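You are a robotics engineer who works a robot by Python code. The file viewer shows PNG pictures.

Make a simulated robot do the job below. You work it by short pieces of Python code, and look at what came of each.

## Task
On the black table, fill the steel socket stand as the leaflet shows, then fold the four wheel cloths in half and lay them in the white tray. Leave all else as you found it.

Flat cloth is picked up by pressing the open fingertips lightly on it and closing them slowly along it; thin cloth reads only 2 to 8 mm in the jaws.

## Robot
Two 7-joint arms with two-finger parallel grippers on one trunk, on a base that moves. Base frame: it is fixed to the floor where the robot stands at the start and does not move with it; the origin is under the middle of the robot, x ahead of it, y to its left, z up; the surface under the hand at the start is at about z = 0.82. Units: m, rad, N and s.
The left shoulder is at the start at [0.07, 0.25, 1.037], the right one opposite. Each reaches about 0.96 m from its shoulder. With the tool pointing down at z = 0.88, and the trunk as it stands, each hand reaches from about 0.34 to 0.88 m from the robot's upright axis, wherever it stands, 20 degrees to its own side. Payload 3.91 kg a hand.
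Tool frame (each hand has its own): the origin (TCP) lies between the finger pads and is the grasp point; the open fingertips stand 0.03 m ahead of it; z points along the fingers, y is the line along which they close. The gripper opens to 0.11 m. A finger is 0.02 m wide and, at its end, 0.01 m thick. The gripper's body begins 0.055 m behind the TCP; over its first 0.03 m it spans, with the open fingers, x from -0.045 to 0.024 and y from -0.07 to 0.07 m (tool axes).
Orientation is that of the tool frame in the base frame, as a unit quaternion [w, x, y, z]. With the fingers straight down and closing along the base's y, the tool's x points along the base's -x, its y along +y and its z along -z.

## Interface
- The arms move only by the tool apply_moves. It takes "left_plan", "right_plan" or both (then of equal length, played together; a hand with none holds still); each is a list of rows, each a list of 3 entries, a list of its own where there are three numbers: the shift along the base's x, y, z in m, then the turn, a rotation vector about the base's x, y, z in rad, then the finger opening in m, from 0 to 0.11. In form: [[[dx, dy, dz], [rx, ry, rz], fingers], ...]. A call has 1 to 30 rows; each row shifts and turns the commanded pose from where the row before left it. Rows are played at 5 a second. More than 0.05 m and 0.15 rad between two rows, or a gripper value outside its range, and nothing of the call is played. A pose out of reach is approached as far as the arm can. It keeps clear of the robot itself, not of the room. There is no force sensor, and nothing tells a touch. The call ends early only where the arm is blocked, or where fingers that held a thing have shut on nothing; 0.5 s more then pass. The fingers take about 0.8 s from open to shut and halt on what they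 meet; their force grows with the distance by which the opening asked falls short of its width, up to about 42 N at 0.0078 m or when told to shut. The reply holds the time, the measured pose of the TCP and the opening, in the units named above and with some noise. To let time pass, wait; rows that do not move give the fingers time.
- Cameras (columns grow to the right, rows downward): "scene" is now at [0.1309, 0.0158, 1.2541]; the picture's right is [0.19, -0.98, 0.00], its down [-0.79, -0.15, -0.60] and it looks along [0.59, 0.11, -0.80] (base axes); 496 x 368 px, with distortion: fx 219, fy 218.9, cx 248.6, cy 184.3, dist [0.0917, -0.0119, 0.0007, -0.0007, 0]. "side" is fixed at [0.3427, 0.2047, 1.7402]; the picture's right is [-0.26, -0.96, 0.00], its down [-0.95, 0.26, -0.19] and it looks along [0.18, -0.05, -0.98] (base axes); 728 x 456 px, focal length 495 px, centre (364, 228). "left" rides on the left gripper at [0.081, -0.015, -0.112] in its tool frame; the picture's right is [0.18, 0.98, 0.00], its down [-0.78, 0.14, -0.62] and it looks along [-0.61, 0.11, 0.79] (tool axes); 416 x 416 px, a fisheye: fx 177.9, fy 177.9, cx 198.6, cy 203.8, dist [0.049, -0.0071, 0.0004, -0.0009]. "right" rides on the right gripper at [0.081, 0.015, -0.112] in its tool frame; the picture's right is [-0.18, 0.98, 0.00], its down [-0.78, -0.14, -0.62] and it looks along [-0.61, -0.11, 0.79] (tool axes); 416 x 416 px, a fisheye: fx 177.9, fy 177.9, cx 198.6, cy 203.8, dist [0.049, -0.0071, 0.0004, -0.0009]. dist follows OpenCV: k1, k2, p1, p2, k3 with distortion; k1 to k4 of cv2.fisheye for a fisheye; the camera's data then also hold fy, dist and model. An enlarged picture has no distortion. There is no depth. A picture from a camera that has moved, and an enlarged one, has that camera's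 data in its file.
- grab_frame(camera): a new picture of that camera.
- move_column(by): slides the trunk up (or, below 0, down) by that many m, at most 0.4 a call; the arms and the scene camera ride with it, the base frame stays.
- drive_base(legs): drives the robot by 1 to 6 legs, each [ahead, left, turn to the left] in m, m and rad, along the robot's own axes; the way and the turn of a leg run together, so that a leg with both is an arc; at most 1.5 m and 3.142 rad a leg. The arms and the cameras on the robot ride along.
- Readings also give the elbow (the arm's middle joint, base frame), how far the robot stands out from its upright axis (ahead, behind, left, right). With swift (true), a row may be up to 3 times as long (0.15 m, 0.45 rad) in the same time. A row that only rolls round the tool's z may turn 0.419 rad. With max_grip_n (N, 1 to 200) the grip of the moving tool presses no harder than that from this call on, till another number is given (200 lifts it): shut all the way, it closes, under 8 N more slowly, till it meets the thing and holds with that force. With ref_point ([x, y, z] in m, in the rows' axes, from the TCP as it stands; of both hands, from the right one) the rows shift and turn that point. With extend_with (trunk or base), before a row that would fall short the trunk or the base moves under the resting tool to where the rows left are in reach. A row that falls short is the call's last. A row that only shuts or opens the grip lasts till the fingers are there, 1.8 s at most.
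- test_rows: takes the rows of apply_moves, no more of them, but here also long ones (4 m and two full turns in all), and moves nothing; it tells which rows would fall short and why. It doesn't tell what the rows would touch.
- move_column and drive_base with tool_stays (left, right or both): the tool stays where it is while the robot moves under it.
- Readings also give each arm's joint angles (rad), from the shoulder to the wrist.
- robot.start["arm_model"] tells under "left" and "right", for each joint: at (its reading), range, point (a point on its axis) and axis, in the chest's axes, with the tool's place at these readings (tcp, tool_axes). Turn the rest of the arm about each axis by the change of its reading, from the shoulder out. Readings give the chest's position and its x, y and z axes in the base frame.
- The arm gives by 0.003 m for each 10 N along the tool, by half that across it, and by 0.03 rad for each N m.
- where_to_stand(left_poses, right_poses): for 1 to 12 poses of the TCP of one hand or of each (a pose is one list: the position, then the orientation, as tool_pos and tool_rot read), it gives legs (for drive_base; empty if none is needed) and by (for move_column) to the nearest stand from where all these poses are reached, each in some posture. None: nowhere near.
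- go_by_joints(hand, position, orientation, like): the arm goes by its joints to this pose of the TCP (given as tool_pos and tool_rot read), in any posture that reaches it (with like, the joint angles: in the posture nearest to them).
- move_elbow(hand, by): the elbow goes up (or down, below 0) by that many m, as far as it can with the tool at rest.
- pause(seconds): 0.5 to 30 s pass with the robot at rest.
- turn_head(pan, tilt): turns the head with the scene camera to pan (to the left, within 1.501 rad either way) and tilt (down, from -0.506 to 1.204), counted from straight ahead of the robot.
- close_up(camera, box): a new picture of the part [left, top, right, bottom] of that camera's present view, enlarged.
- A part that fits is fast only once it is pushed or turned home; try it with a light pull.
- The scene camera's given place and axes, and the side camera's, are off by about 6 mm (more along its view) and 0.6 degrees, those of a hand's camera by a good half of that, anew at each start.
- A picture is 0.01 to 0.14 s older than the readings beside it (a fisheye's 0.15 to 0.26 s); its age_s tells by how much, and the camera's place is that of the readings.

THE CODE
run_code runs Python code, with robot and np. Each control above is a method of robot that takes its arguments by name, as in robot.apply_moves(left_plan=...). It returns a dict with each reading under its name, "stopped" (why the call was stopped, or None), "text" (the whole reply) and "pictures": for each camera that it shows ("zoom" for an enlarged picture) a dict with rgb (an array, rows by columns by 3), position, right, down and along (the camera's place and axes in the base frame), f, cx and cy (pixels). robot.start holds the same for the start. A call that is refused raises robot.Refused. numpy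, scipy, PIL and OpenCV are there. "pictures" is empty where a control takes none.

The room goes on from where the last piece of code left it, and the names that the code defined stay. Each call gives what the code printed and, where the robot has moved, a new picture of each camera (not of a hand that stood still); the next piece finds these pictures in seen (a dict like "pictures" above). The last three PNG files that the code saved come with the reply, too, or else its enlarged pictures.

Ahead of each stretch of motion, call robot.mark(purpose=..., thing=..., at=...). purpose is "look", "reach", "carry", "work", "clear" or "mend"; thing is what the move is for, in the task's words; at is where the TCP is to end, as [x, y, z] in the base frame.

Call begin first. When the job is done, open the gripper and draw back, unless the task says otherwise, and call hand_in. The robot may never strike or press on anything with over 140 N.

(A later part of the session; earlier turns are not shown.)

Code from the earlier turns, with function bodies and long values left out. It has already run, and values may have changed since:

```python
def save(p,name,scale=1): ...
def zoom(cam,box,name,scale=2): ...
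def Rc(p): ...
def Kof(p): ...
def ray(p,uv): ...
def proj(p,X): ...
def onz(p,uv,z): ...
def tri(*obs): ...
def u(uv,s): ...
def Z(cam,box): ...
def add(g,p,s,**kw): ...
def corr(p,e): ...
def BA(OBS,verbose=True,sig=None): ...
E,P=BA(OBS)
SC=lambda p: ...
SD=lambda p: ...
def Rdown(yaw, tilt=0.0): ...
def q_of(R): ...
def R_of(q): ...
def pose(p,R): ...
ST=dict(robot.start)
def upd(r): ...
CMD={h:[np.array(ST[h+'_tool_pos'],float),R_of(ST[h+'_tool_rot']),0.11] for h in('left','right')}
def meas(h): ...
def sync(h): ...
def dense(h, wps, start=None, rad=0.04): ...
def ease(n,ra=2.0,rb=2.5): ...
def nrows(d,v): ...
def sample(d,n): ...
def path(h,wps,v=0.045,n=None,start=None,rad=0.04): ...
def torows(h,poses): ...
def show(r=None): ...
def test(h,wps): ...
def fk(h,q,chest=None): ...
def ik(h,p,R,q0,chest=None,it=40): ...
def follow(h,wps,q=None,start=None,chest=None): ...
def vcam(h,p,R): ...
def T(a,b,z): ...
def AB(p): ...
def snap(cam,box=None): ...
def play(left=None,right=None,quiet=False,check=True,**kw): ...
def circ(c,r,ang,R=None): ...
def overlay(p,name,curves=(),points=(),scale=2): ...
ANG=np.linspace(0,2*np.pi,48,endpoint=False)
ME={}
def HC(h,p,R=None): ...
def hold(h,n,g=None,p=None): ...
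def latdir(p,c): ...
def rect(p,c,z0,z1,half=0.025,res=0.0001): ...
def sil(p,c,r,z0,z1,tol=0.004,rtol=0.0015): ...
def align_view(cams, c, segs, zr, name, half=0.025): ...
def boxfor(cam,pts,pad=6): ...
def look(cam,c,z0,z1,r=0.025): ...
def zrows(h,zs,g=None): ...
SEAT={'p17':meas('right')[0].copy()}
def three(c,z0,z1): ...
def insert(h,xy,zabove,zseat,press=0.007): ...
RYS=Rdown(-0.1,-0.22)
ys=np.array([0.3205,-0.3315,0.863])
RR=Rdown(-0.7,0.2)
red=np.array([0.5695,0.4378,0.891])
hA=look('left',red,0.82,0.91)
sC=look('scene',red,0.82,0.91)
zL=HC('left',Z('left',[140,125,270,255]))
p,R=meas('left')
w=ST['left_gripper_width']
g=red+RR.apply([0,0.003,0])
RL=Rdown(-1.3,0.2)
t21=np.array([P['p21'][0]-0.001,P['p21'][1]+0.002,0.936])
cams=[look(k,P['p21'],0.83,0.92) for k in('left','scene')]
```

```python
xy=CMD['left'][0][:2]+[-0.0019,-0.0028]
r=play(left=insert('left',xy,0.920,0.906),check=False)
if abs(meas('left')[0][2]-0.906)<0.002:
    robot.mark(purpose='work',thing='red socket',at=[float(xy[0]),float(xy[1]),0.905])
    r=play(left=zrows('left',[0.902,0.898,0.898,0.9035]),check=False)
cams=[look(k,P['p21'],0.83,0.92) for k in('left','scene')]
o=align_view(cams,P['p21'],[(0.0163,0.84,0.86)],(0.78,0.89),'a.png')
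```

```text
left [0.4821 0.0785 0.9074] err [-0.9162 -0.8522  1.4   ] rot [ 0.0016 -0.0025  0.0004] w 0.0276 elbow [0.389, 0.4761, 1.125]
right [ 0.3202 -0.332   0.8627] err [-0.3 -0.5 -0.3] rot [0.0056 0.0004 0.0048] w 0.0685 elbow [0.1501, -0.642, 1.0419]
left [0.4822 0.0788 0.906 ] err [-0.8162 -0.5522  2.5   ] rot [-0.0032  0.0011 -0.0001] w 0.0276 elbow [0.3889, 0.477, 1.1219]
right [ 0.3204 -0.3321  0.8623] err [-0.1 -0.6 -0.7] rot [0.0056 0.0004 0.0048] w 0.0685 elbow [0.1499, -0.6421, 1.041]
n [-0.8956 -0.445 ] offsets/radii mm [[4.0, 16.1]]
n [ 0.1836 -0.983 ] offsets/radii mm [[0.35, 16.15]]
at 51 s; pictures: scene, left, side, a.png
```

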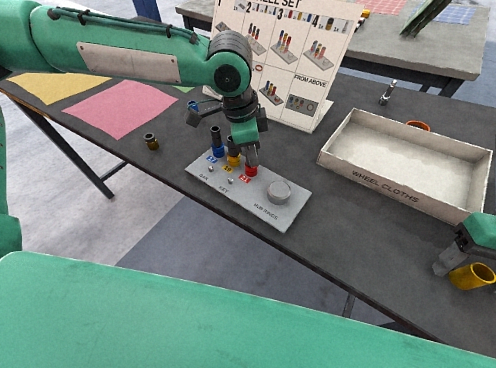

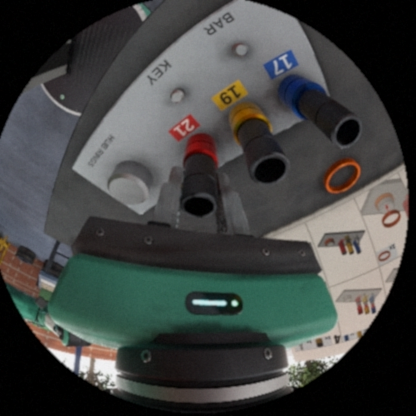

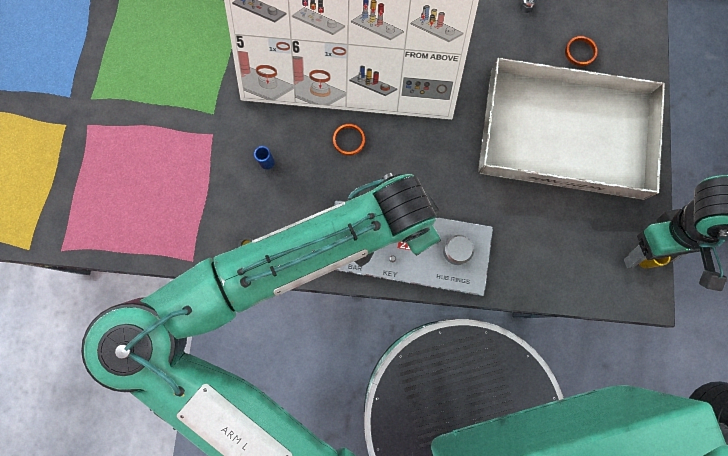

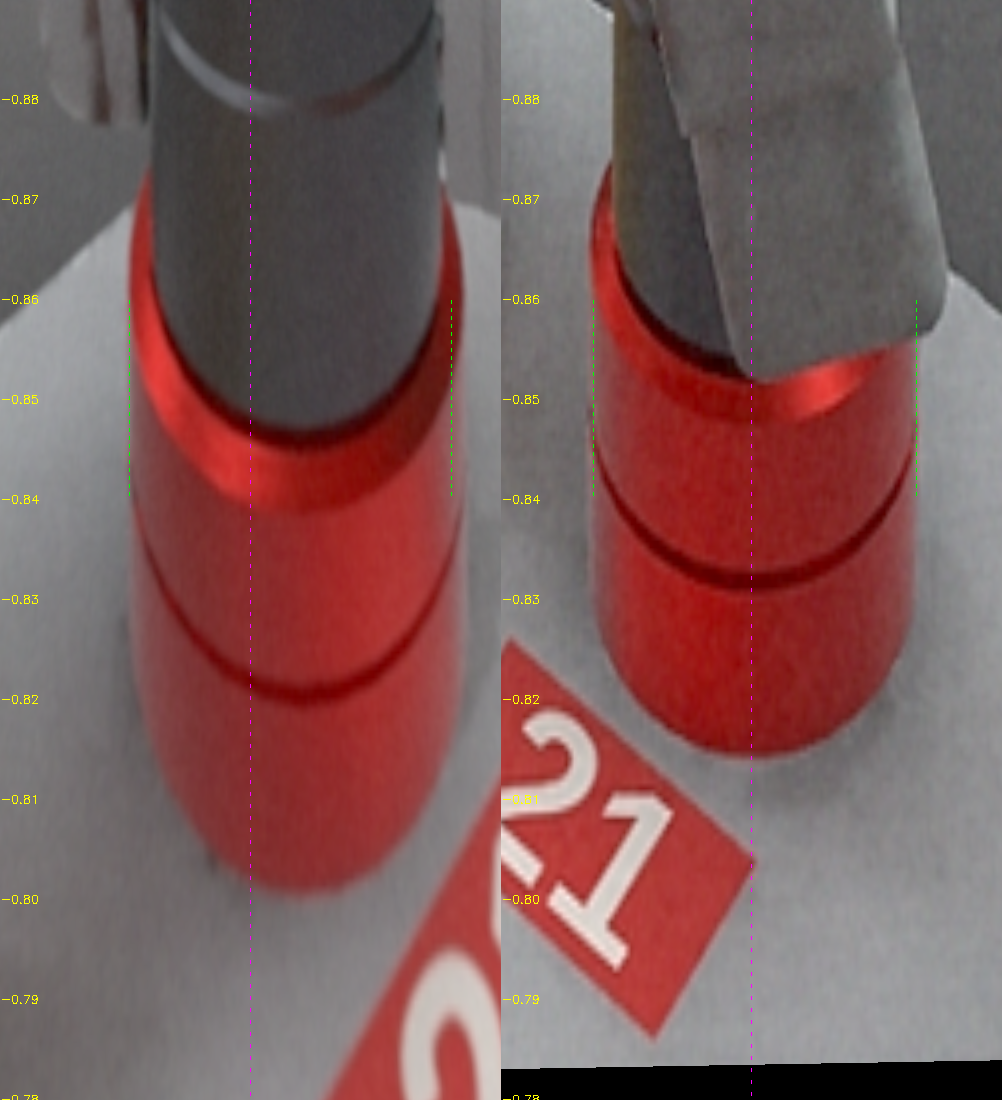

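```python
SEAT['p21']=meas('left')[0].copy()
robot.mark(purpose='clear',thing='red socket',at=[0.483,0.079,0.97])
r=play(left=zrows('left',[0.905,0.905],g=0.052),check=False,quiet=True)
p0=CMD['left'][0].copy()
RBS=Rdown(-0.7,0.2)
bs=np.array([0.6885,0.3065,0.864])
robot.mark(purpose='reach',thing='blue sleeve',at=list(bs))
r=play(left=path('left',[((p0[0],p0[1]+0.002,0.995),),(bs+[-0.02,-0.01,0.115],RBS,0.062),(bs+[-0.003,0.002,0.05],),(bs,)],rad=0.025))
print(ST['left_joint angles'])
hA=look('left',bs,0.82,0.875);sC=look('scene',bs,0.82,0.875)
o=align_view([hA,sC],bs,[(0.0146,0.83,0.86)],(0.78,0.90),'a.png',half=0.04)
```

```text
left [0.6875 0.3055 0.865 ] err [-1. -1.  1.] rot [-0.0031 -0.0035  0.0024] w 0.0607 elbow [0.3469, 0.5362, 1.0832]
right [ 0.3202 -0.3315  0.8629] err [-0.3  0.  -0.1] rot [0.0054 0.0004 0.0028] w 0.0685 elbow [0.1499, -0.6418, 1.042]
[1.751, 0.843, -1.801, 1.504, 1.705, -1.278, -0.059]
n [-0.5111 -0.8595] offsets/radii mm [[1.6, 14.7]]
n [ 0.4624 -0.8867] offsets/radii mm [[2.85, 14.65]]
at 55 s; pictures: scene, left, side, a.png
```

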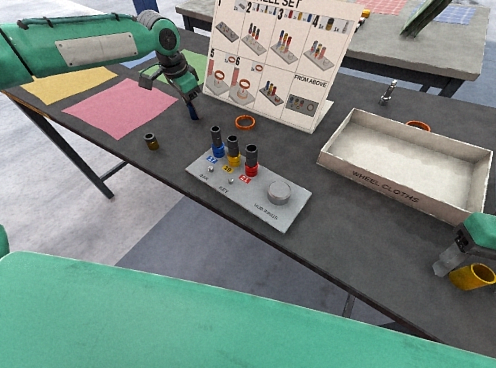

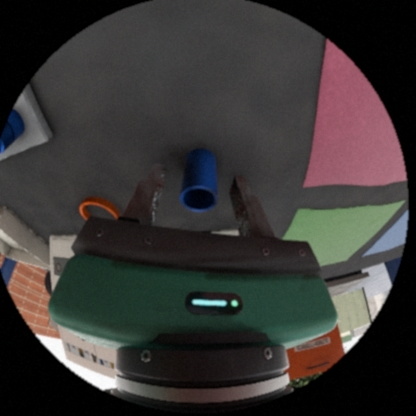

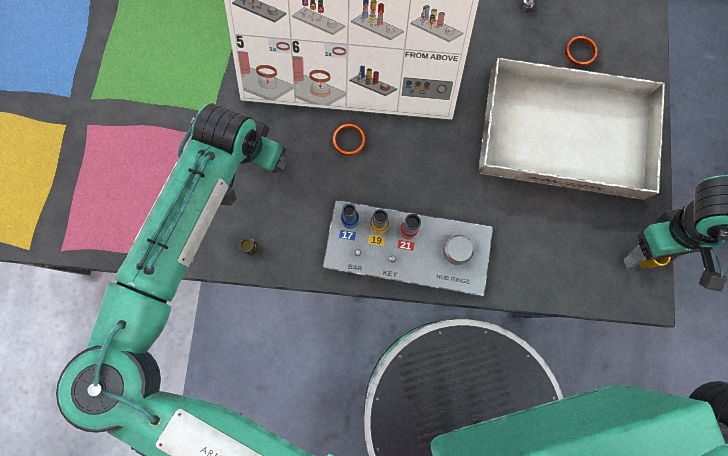

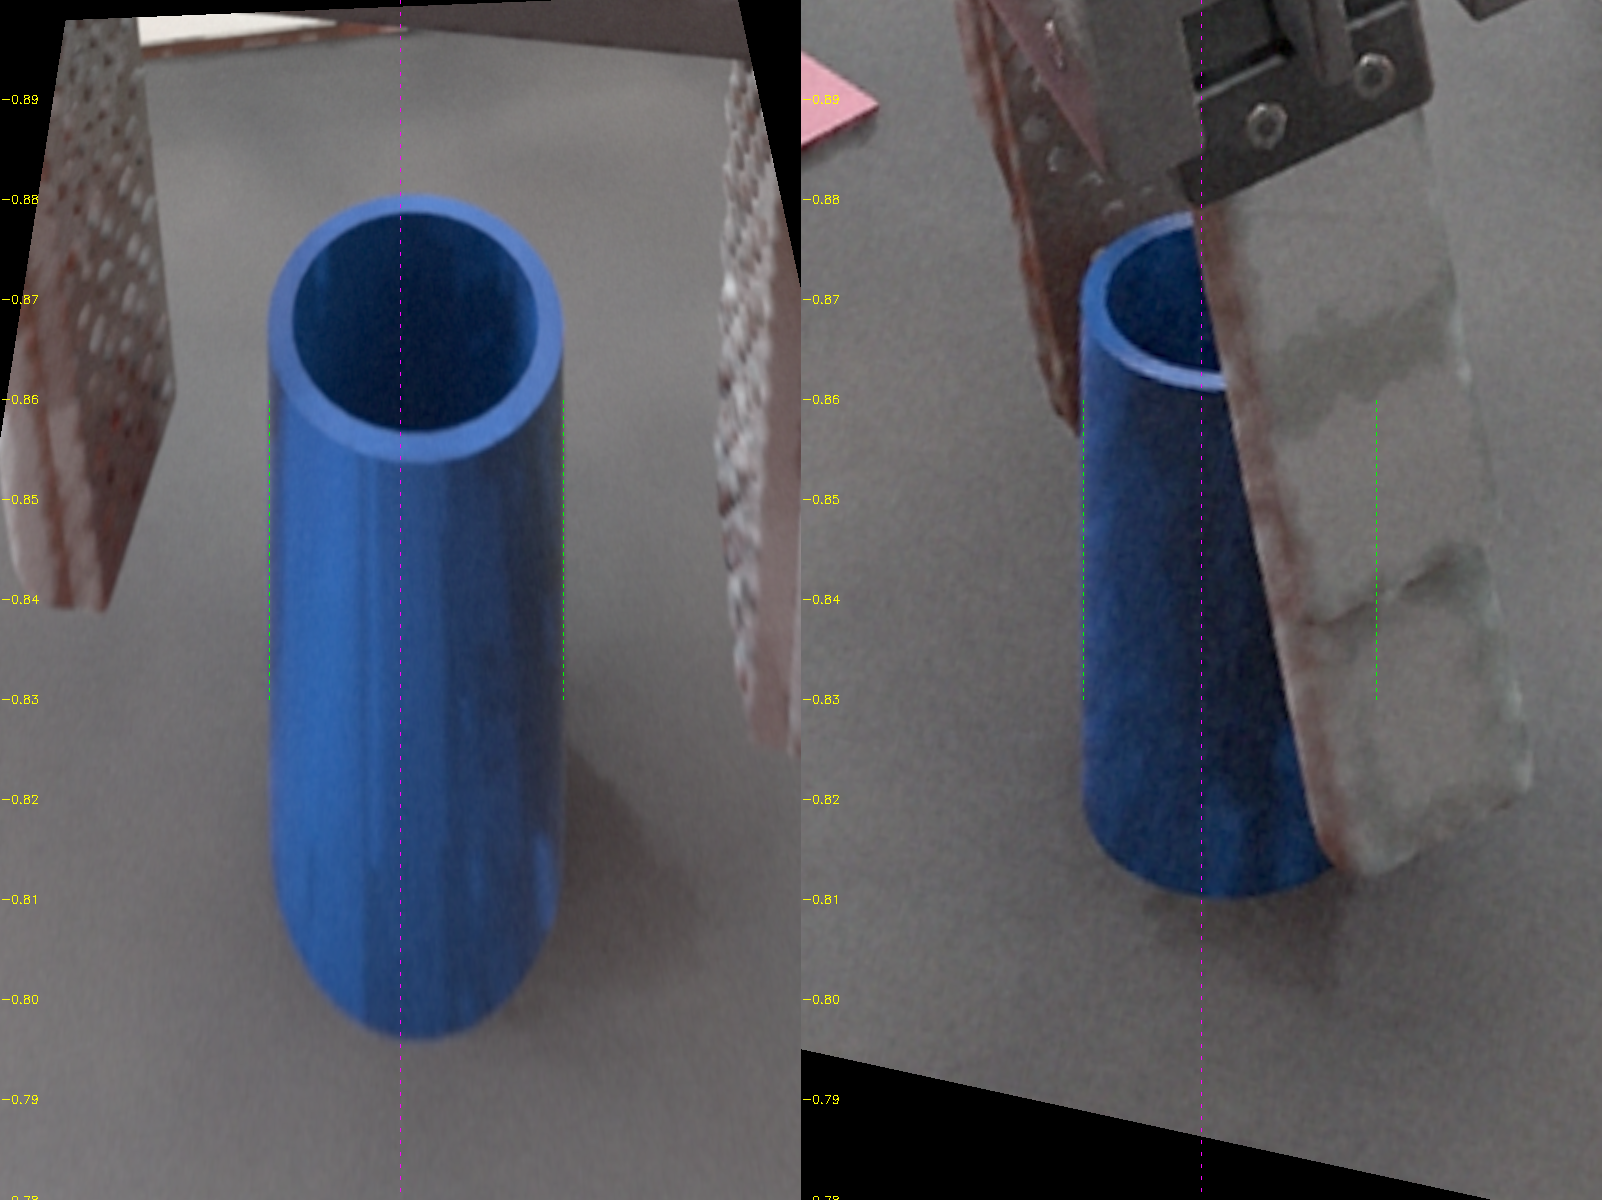

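```python
g=bs.copy()
r=play(left=[(g,RBS,0.0)],check=False,max_grip_n=28)
assert 0.026<ST['left_gripper_width']<0.032
W17=np.array([0.534,0.1792,0.919])
t=np.array([0.5312,0.1787,0.980])
robot.mark(purpose='carry',thing='blue sleeve',at=[0.5312,0.1787,0.912])
r=play(left=path('left',[(g+[-0.012,-0.003,0.10],),(t+[0.03,0.025,0.025],RL),(t,RL)],rad=0.04))
cams=[look(k,W17,0.88,0.97) for k in('left','scene')]
o=align_view(cams,W17,[(0.0116,0.885,0.908),(0.0146,0.94,0.955)],(0.87,0.99),'a.png')
```

```text
left [0.6877 0.3053 0.8654] err [-0.8 -1.2  1.4] rot [-0.0009  0.0021  0.0004] w 0.0283 elbow [0.3479, 0.5349, 1.0831]
right [ 0.3202 -0.3315  0.8629] err [-0.3  0.  -0.1] rot [0.0054 0.0004 0.0028] w 0.0685 elbow [0.1499, -0.6418, 1.042]
left [0.5303 0.1769 0.9808] err [-0.9 -1.8  0.8] rot [-0.0008  0.0045  0.0025] w 0.0278 elbow [0.335, 0.5339, 1.134]
right [ 0.3202 -0.3317  0.8628] err [-0.3 -0.2 -0.2] rot [0.0056 0.0004 0.0048] w 0.0685 elbow [0.15, -0.6421, 1.0411]
n [-0.8932 -0.4497] offsets/radii mm [[3.8, 11.7], [3.45, 13.15]]
n [ 0.3769 -0.9262] offsets/radii mm [[-0.0, 11.7], [1.75, 14.65]]
at 59 s; pictures: scene, left, side, a.png
```

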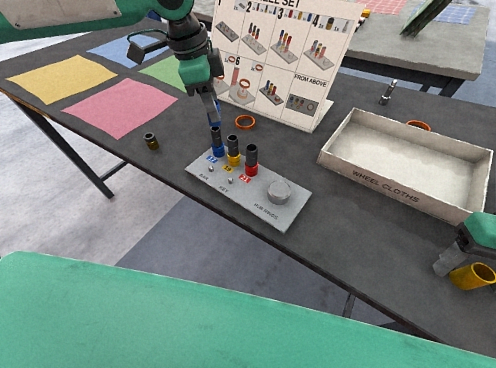

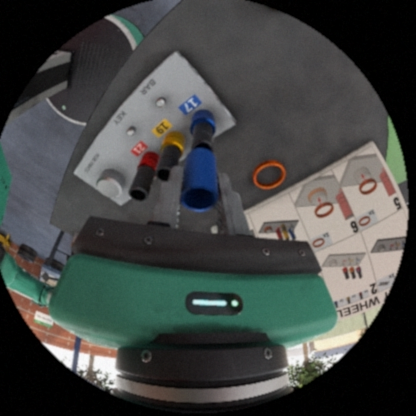

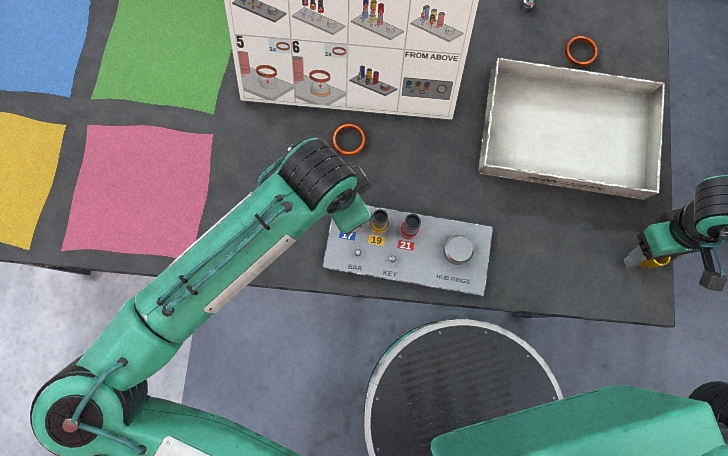

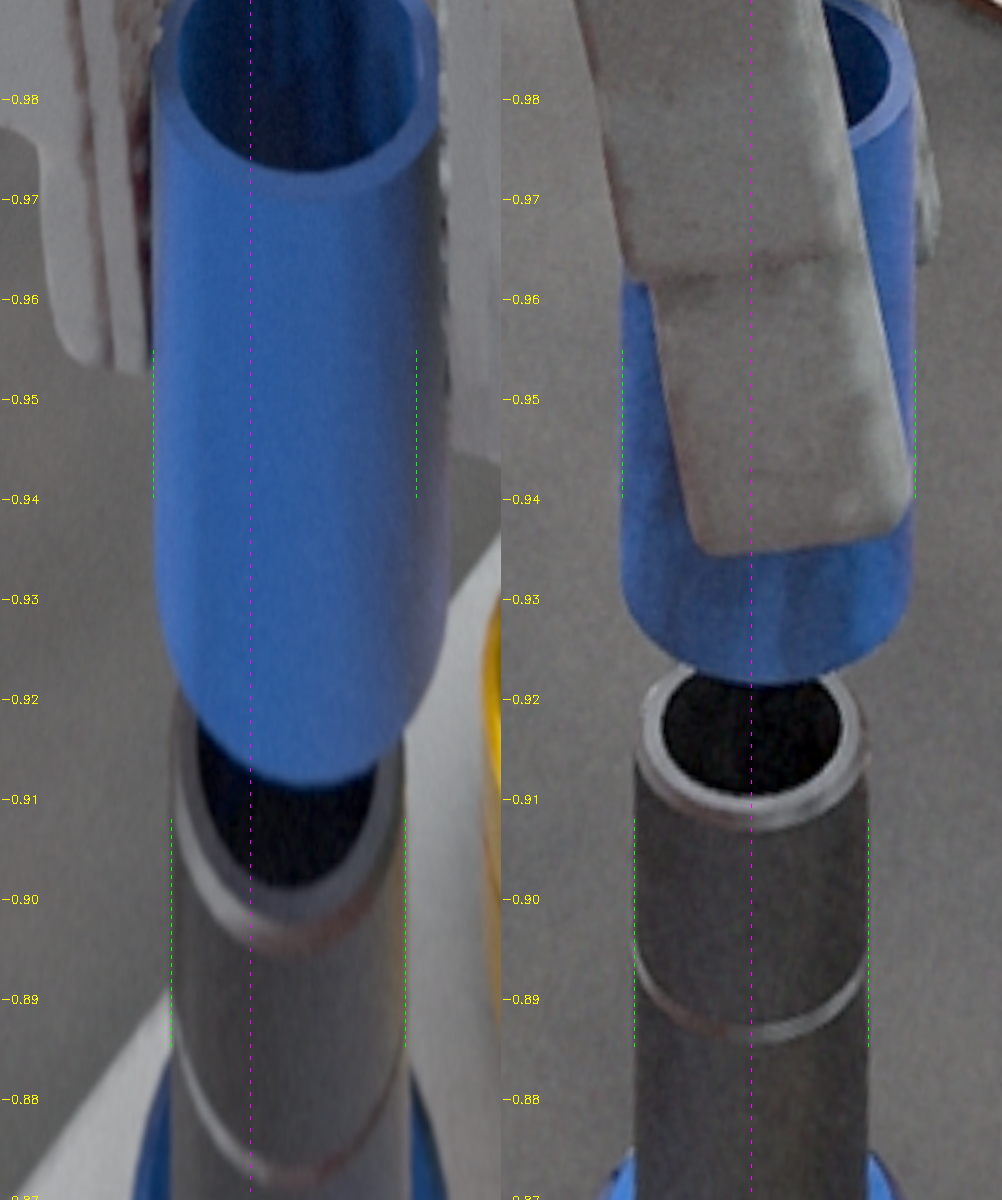

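```python
xy=CMD['left'][0][:2]+[0.00055,0.0020]
r=play(left=[(np.array([xy[0],xy[1],z]),RL,0.0) for z in(0.975,0.969,0.9665)],check=False)
cams=[look(k,W17,0.87,0.96) for k in('left','scene')]
o=align_view(cams,W17,[(0.0116,0.875,0.895,0.005),(0.0146,0.92,0.935,0.006,0.0007)],(0.86,0.97),'a.png')
```

```text
left [0.531  0.1794 0.9675] err [-0.75 -1.3   1.  ] rot [-0.0008  0.0045  0.0025] w 0.0278 elbow [0.334, 0.5371, 1.127]
right [ 0.3201 -0.3317  0.8628] err [-0.4 -0.2 -0.2] rot [0.0054 0.0004 0.0028] w 0.0685 elbow [0.15, -0.6421, 1.0411]
n [-0.9009 -0.434 ] offsets/radii mm [[3.35, 11.95], [3.2, 15.1]]
n [ 0.3769 -0.9262] offsets/radii mm [[-0.05, 11.65], [0.1, 14.4]]
at 60 s; pictures: scene, left, side, a.png
```

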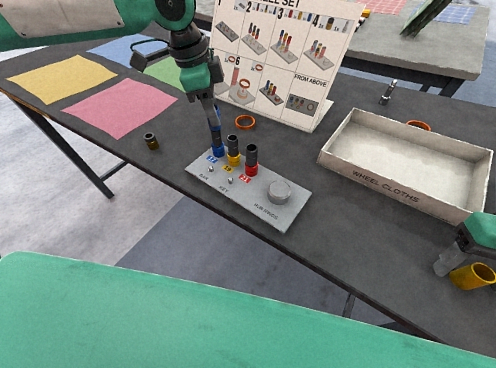

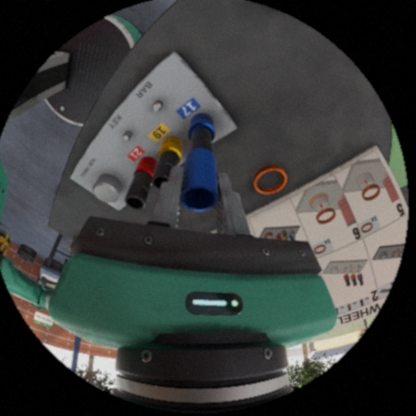

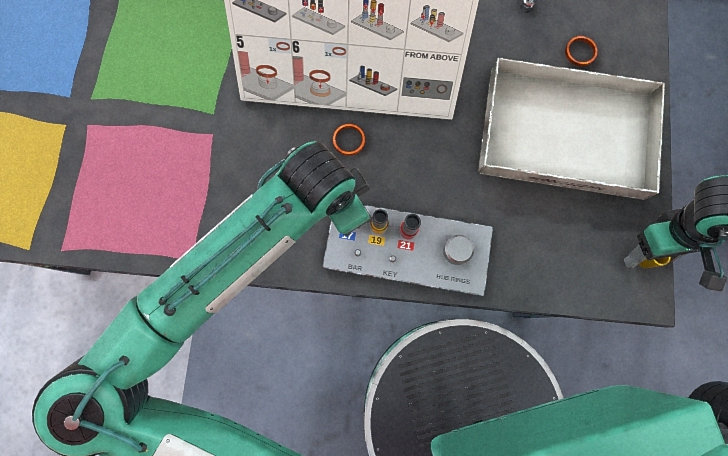

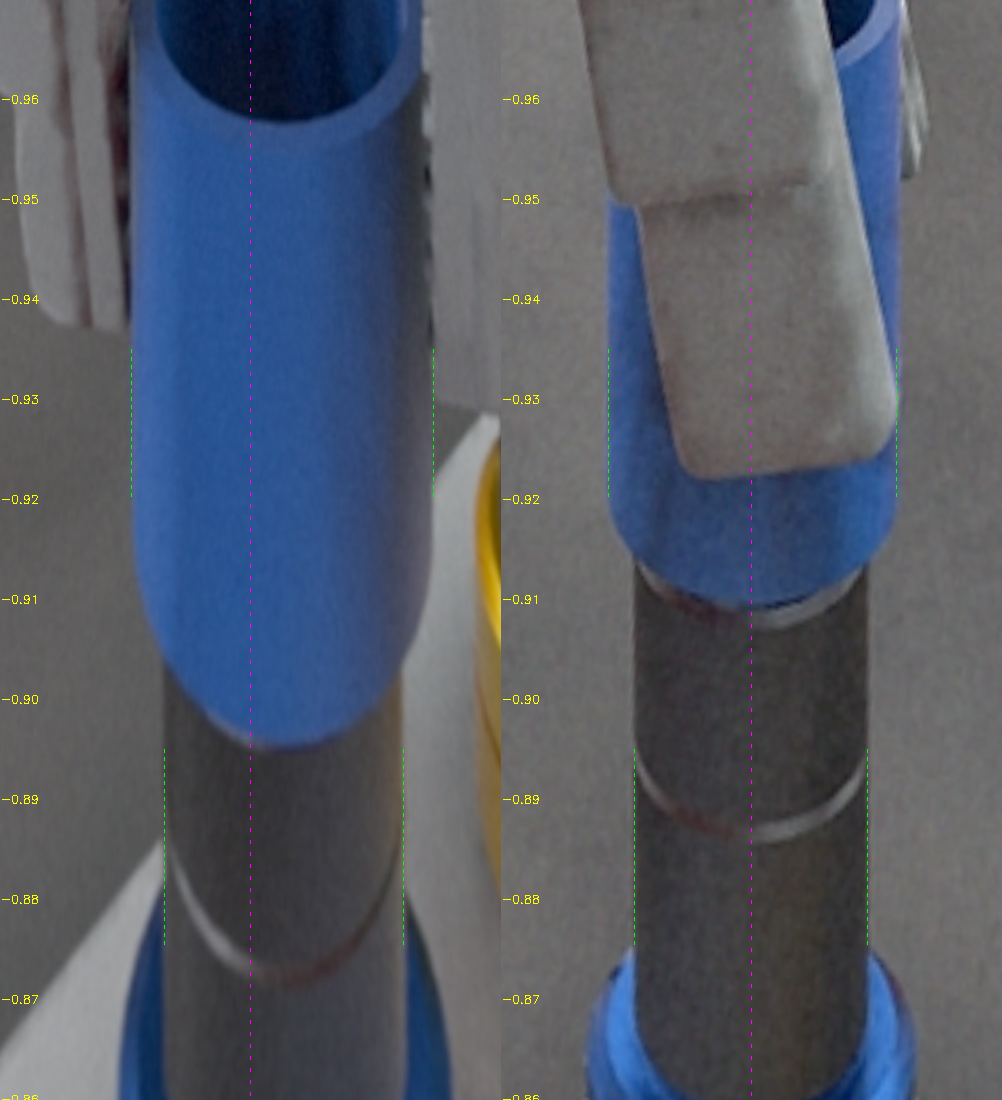

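```python
r=play(left=zrows('left',[0.963,0.959,0.954]),check=False)
if abs(meas('left')[0][2]-0.955)<0.002:
    robot.mark(purpose='work',thing='blue sleeve',at=[float(xy[0]),float(xy[1]),0.916])
    r=play(left=zrows('left',[0.947,0.938,0.929,0.922,0.917,0.913,0.909,0.909]),check=False)
cams=[look(k,W17,0.83,0.93) for k in('left','scene')]
o=align_view(cams,W17,[(0.0163,0.84,0.855,0.005)],(0.80,0.94),'a.png')
```

```text
left [0.5306 0.1793 0.9555] err [-1.15 -1.4   1.5 ] rot [-0.0008  0.0045  0.0025] w 0.0278 elbow [0.3339, 0.538, 1.1262]
right [ 0.3202 -0.3316  0.8628] err [-0.3 -0.1 -0.2] rot [0.0056 0.0004 0.0048] w 0.0685 elbow [0.1499, -0.642, 1.042]
left [0.5305 0.1794 0.9138] err [-1.25 -1.3   4.8 ] rot [-0.0032  0.0014  0.0027] w 0.0278 elbow [0.337, 0.54, 1.1059]
right [ 0.3196 -0.3321  0.8629] err [-0.9 -0.6 -0.1] rot [0.0054 0.0004 0.0028] w 0.0685 elbow [0.1499, -0.642, 1.042]
n [-0.8999 -0.436 ] offsets/radii mm [[3.4, 16.5]]
n [ 0.3766 -0.9264] offsets/radii mm [[0.05, 16.35]]
at 63 s; pictures: scene, left, side, a.png
```

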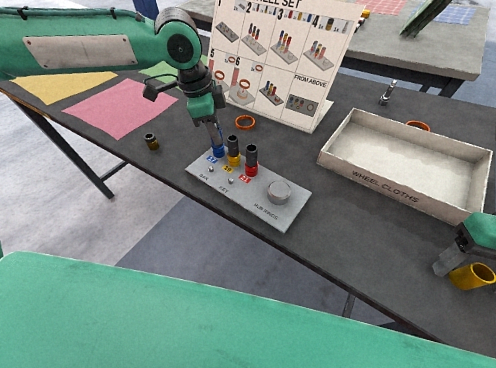

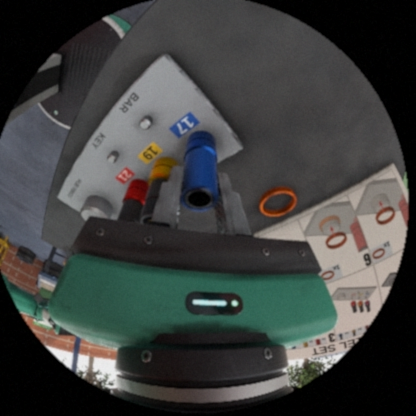

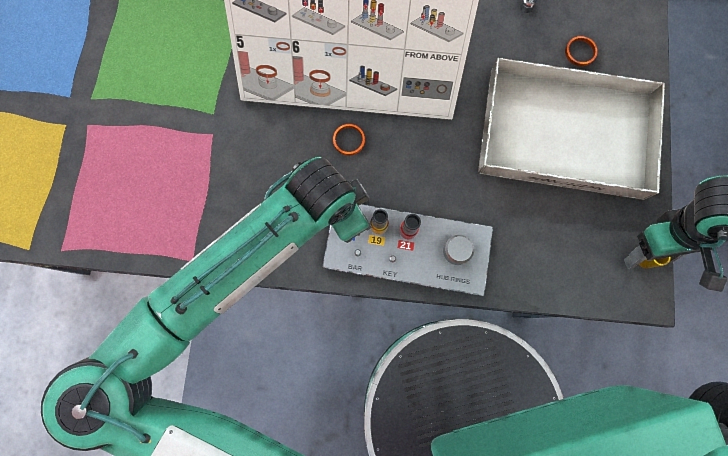

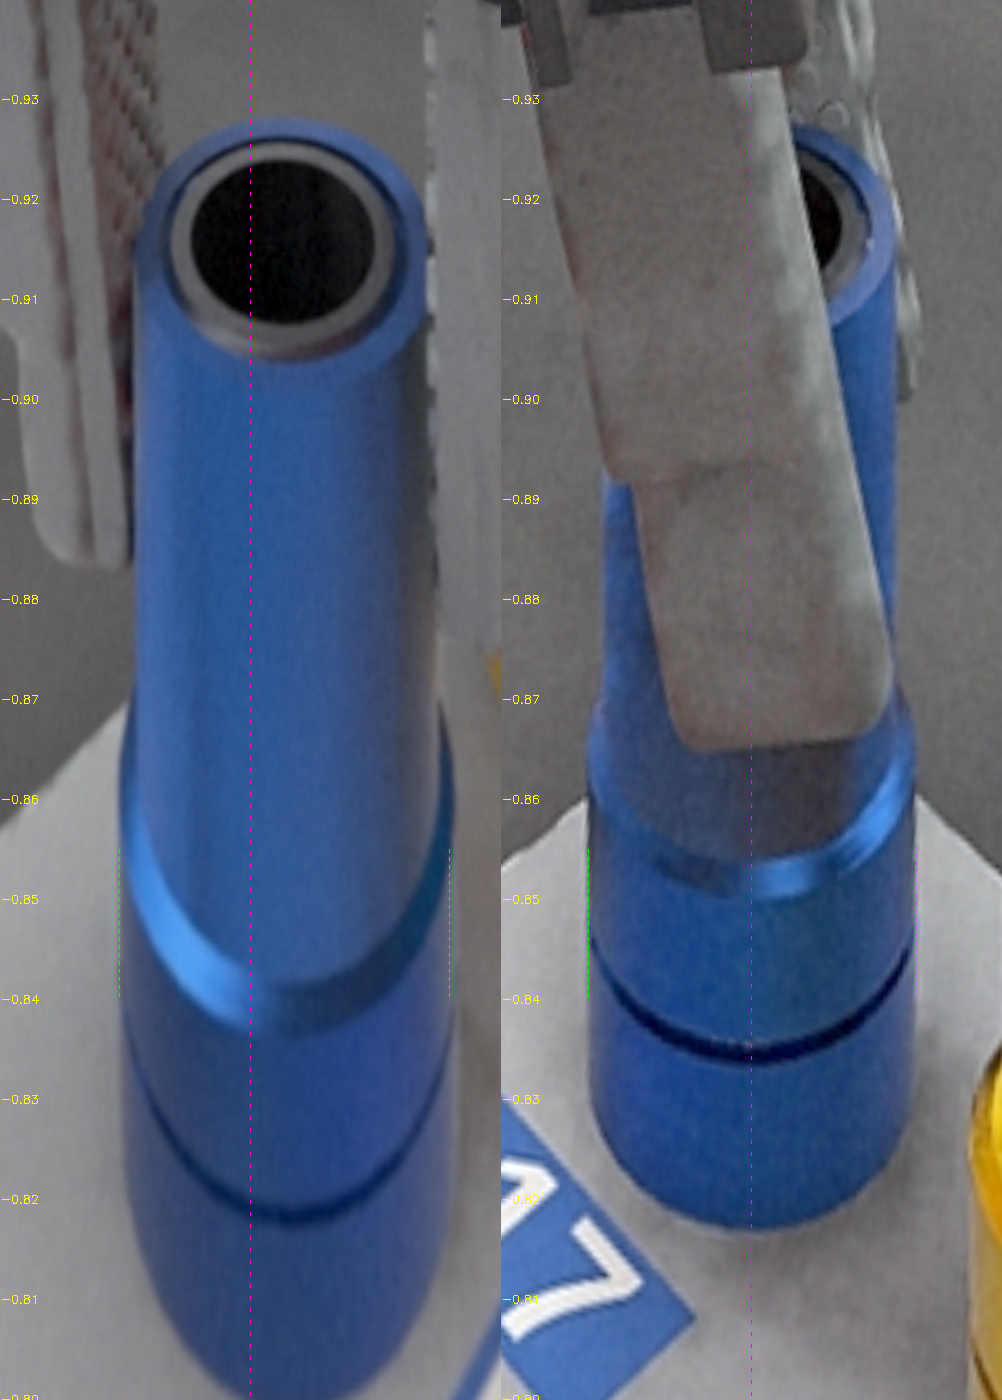

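```python
r=play(left=zrows('left',[0.9055,0.9055,0.910,0.9135,0.9155]),check=False)
c2=[look(k,W17,0.83,0.93) for k in('left','scene')]
o=align_view(c2,W17,[(0.0163,0.84,0.855,0.005)],(0.80,0.94),'a.png')
```

```text
left [0.5305 0.1797 0.9163] err [-1.25 -1.    0.8 ] rot [-0.0004  0.0017  0.0028] w 0.0278 elbow [0.337, 0.54, 1.1059]
right [ 0.3201 -0.332   0.8629] err [-0.4 -0.5 -0.1] rot [0.0054 0.0004 0.0028] w 0.0685 elbow [0.15, -0.6422, 1.0409]
n [-0.8982 -0.4395] offsets/radii mm [[3.6, 16.7]]
n [ 0.3768 -0.9263] offsets/radii mm [[-0.15, 16.35]]
at 64 s; pictures: scene, side, a.png
```

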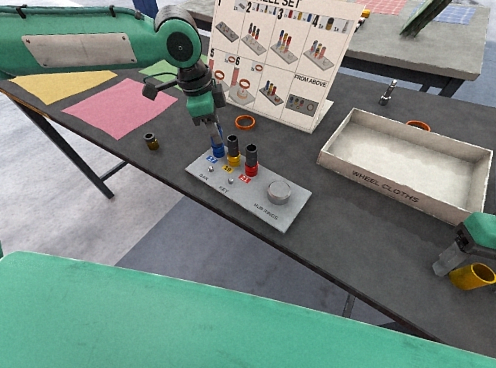

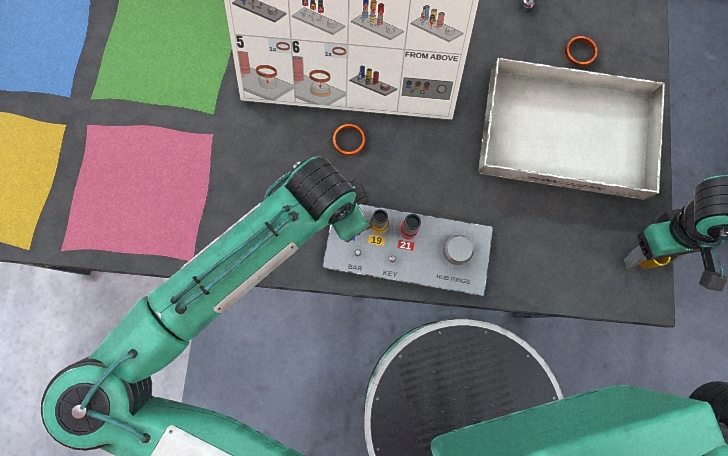

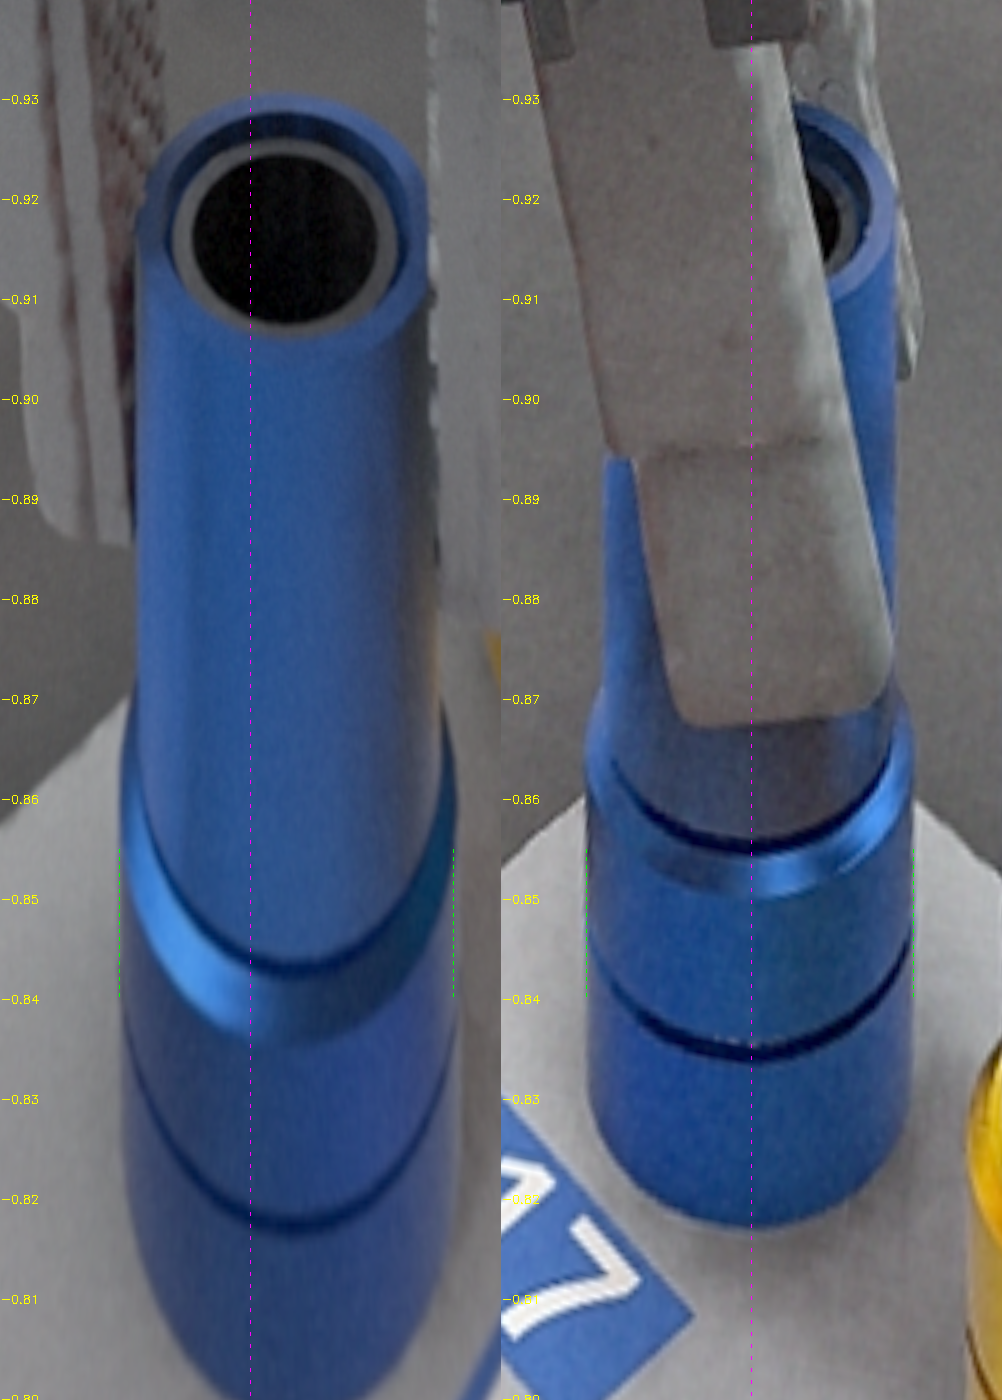

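```python
r=play(left=zrows('left',[0.9125,0.911]),check=False)
robot.mark(purpose='clear',thing='blue sleeve',at=[0.5335,0.374,0.97])
r=play(left=zrows('left',[0.912,0.912],g=0.052),check=False,quiet=True)
p0=CMD['left'][0].copy()
RK=Rdown(-0.9,0.2)
r=play(left=path('left',[((p0[0],p0[1]+0.002,0.99),),((0.532,0.376,0.985),RK,0.058)],rad=0.025))
g=ys+RYS.apply([0.001,-0.0009,0])
robot.mark(purpose='reach',thing='yellow sleeve',at=list(g))
r=play(right=[(g,RYS,0.05),(g,RYS,0.034),(g,RYS,0.0),(g,RYS,0.0)],check=False,max_grip_n=28)
RS2=Rdown(-1.45,-0.22)
W19=np.array([0.5094,0.1300,0.919])
for Rr in(RS2,Rdown(0.9,-0.22)):
    test('right',[(g+[0.01,0.01,0.09],),((0.49,0.08,1.01),Rr),((0.509,0.131,0.98),),((0.509,0.131,0.905),)])
save(robot.grab_frame(camera='right')['pictures']['right'],'a.png',2)
zbody=zoom('right',[190,0,330,110],'b.png',2)
```

```text
left [0.5306 0.1797 0.914 ] err [-1.15 -1.    3.  ] rot [-0.0016 -0.0001  0.0001] w 0.0278 elbow [0.3359, 0.54, 1.1089]
right [ 0.32   -0.332   0.8629] err [-0.5 -0.5 -0.1] rot [0.0054 0.0004 0.0028] w 0.0685 elbow [0.15, -0.6422, 1.0409]
left [0.5311 0.3751 0.9866] err [-0.9 -0.9  1.6] rot [ 0.0034 -0.0041  0.0002] w 0.058 elbow [0.2131, 0.6199, 1.095]
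right [ 0.32   -0.3314  0.8628] err [-0.5  0.1 -0.2] rot [0.0034 0.0005 0.003 ] w 0.0685 elbow [0.15, -0.6422, 1.0409]
left [0.5311 0.3756 0.9864] err [-0.9 -0.4  1.4] rot [-0.0011  0.0003 -0.0004] w 0.058 elbow [0.2131, 0.6199, 1.095]
right [ 0.3189 -0.3323  0.8635] err [-0.5391 -0.0019  0.2818] rot [0.0055 0.0024 0.0028] w 0.0301 elbow [0.148, -0.6428, 1.0409]
right every row is in reach
right every row is in reach
at 70 s; pictures: scene, right, left, side, a.png, b.png
```

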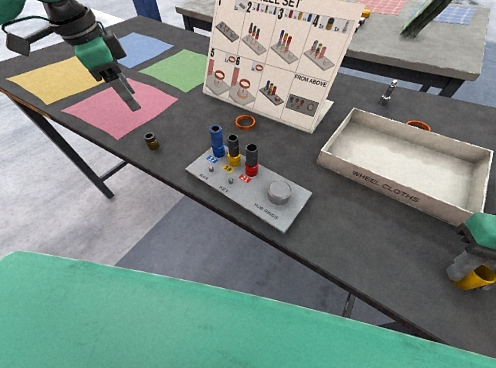

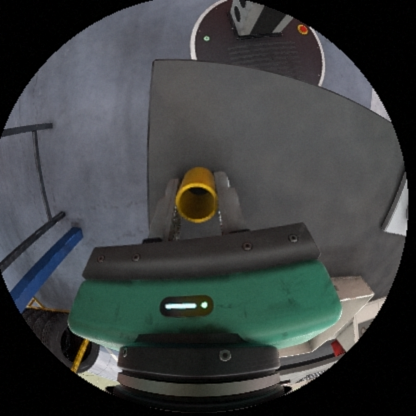

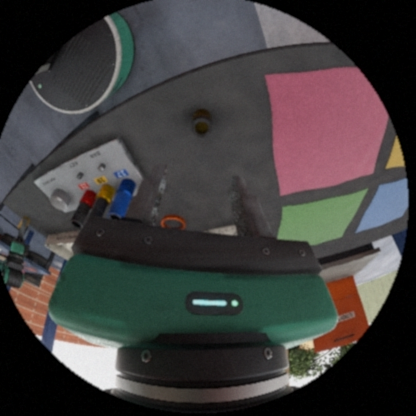

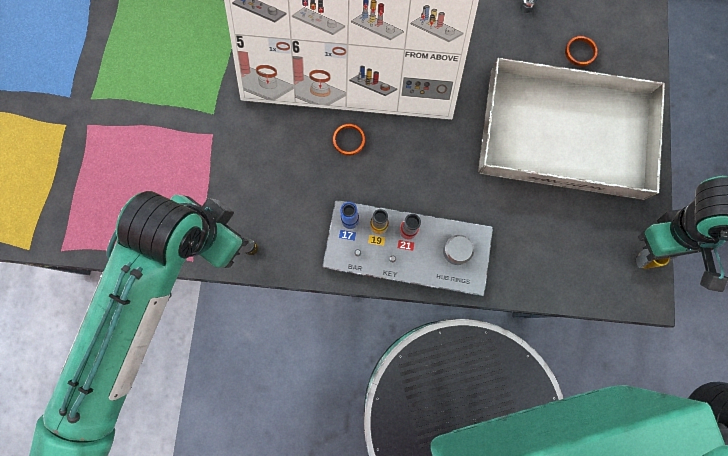

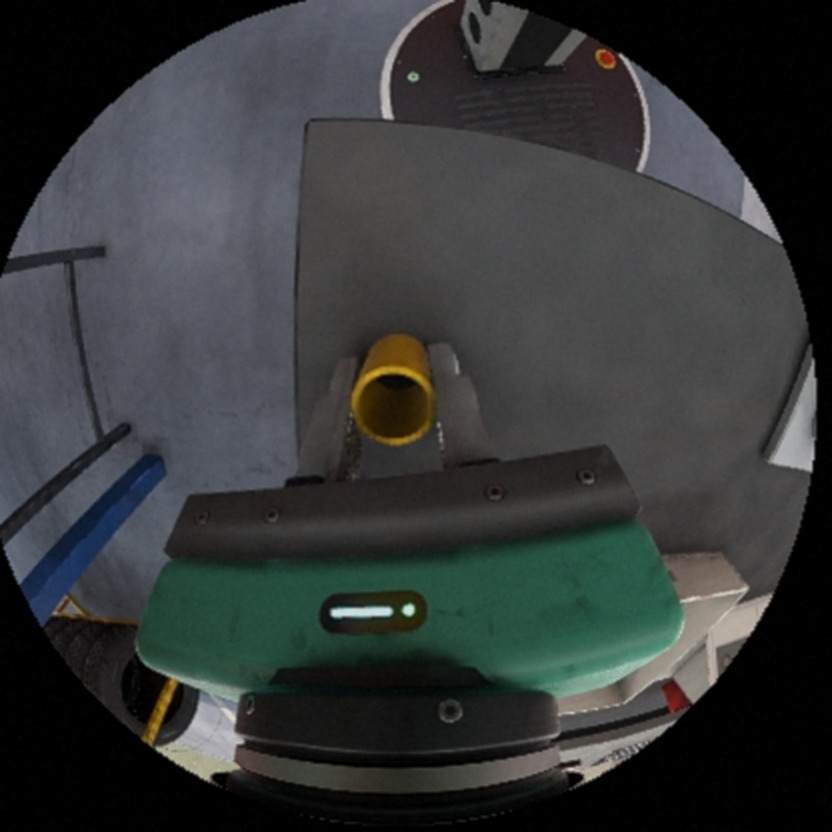

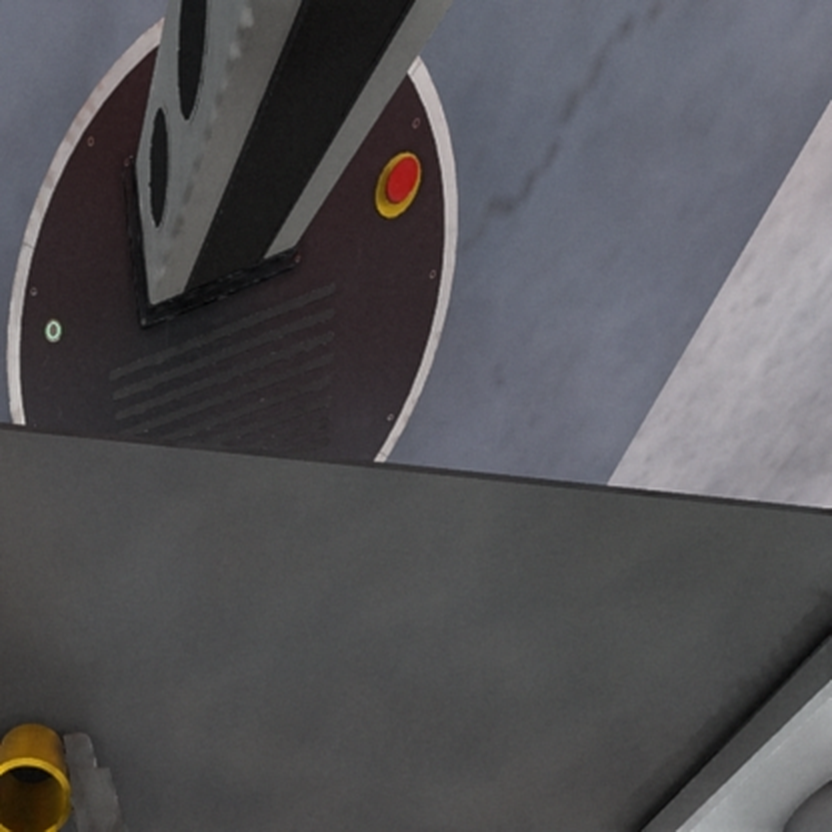

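```python
RS2=Rdown(0.9,-0.22)
t=np.array([0.5094,0.1315,0.974])
robot.mark(purpose='carry',thing='yellow sleeve',at=[0.5094,0.1315,0.911])
r=play(right=path('right',[(g+[0.012,0.01,0.085],),(t+[-0.025,-0.07,0.03],Rdown(0.8,-0.22)),(t+[0,0,0.02],RS2),(t,RS2)],rad=0.04))
cams=three(W19,0.87,0.97)
o=align_view(cams,W19,[(0.0127,0.875,0.895,0.005),(0.0158,0.93,0.945,0.006,0.001)],(0.85,0.98),'a.png')
```

```text
left [0.5311 0.3764 0.9859] err [-0.9  0.4  0.9] rot [-0.0013  0.0004  0.0014] w 0.058 elbow [0.2122, 0.619, 1.0989]
right [0.5083 0.1308 0.9735] err [-1.1 -0.7 -0.5] rot [0.005  0.003  0.0033] w 0.0301 elbow [0.4509, -0.202, 1.1491]
n [ 0.5708 -0.8211] offsets/radii mm [[-4.8, 11.8], [-0.8, 16.8]]
n [ 0.2843 -0.9587] offsets/radii mm [[-0.2, 12.9], [1.4, 16.6]]
n [-0.9866 -0.1629] offsets/radii mm [[1.4, 13.1], [0.05, 14.85]]
at 74 s; pictures: scene, right, side, a.png
```

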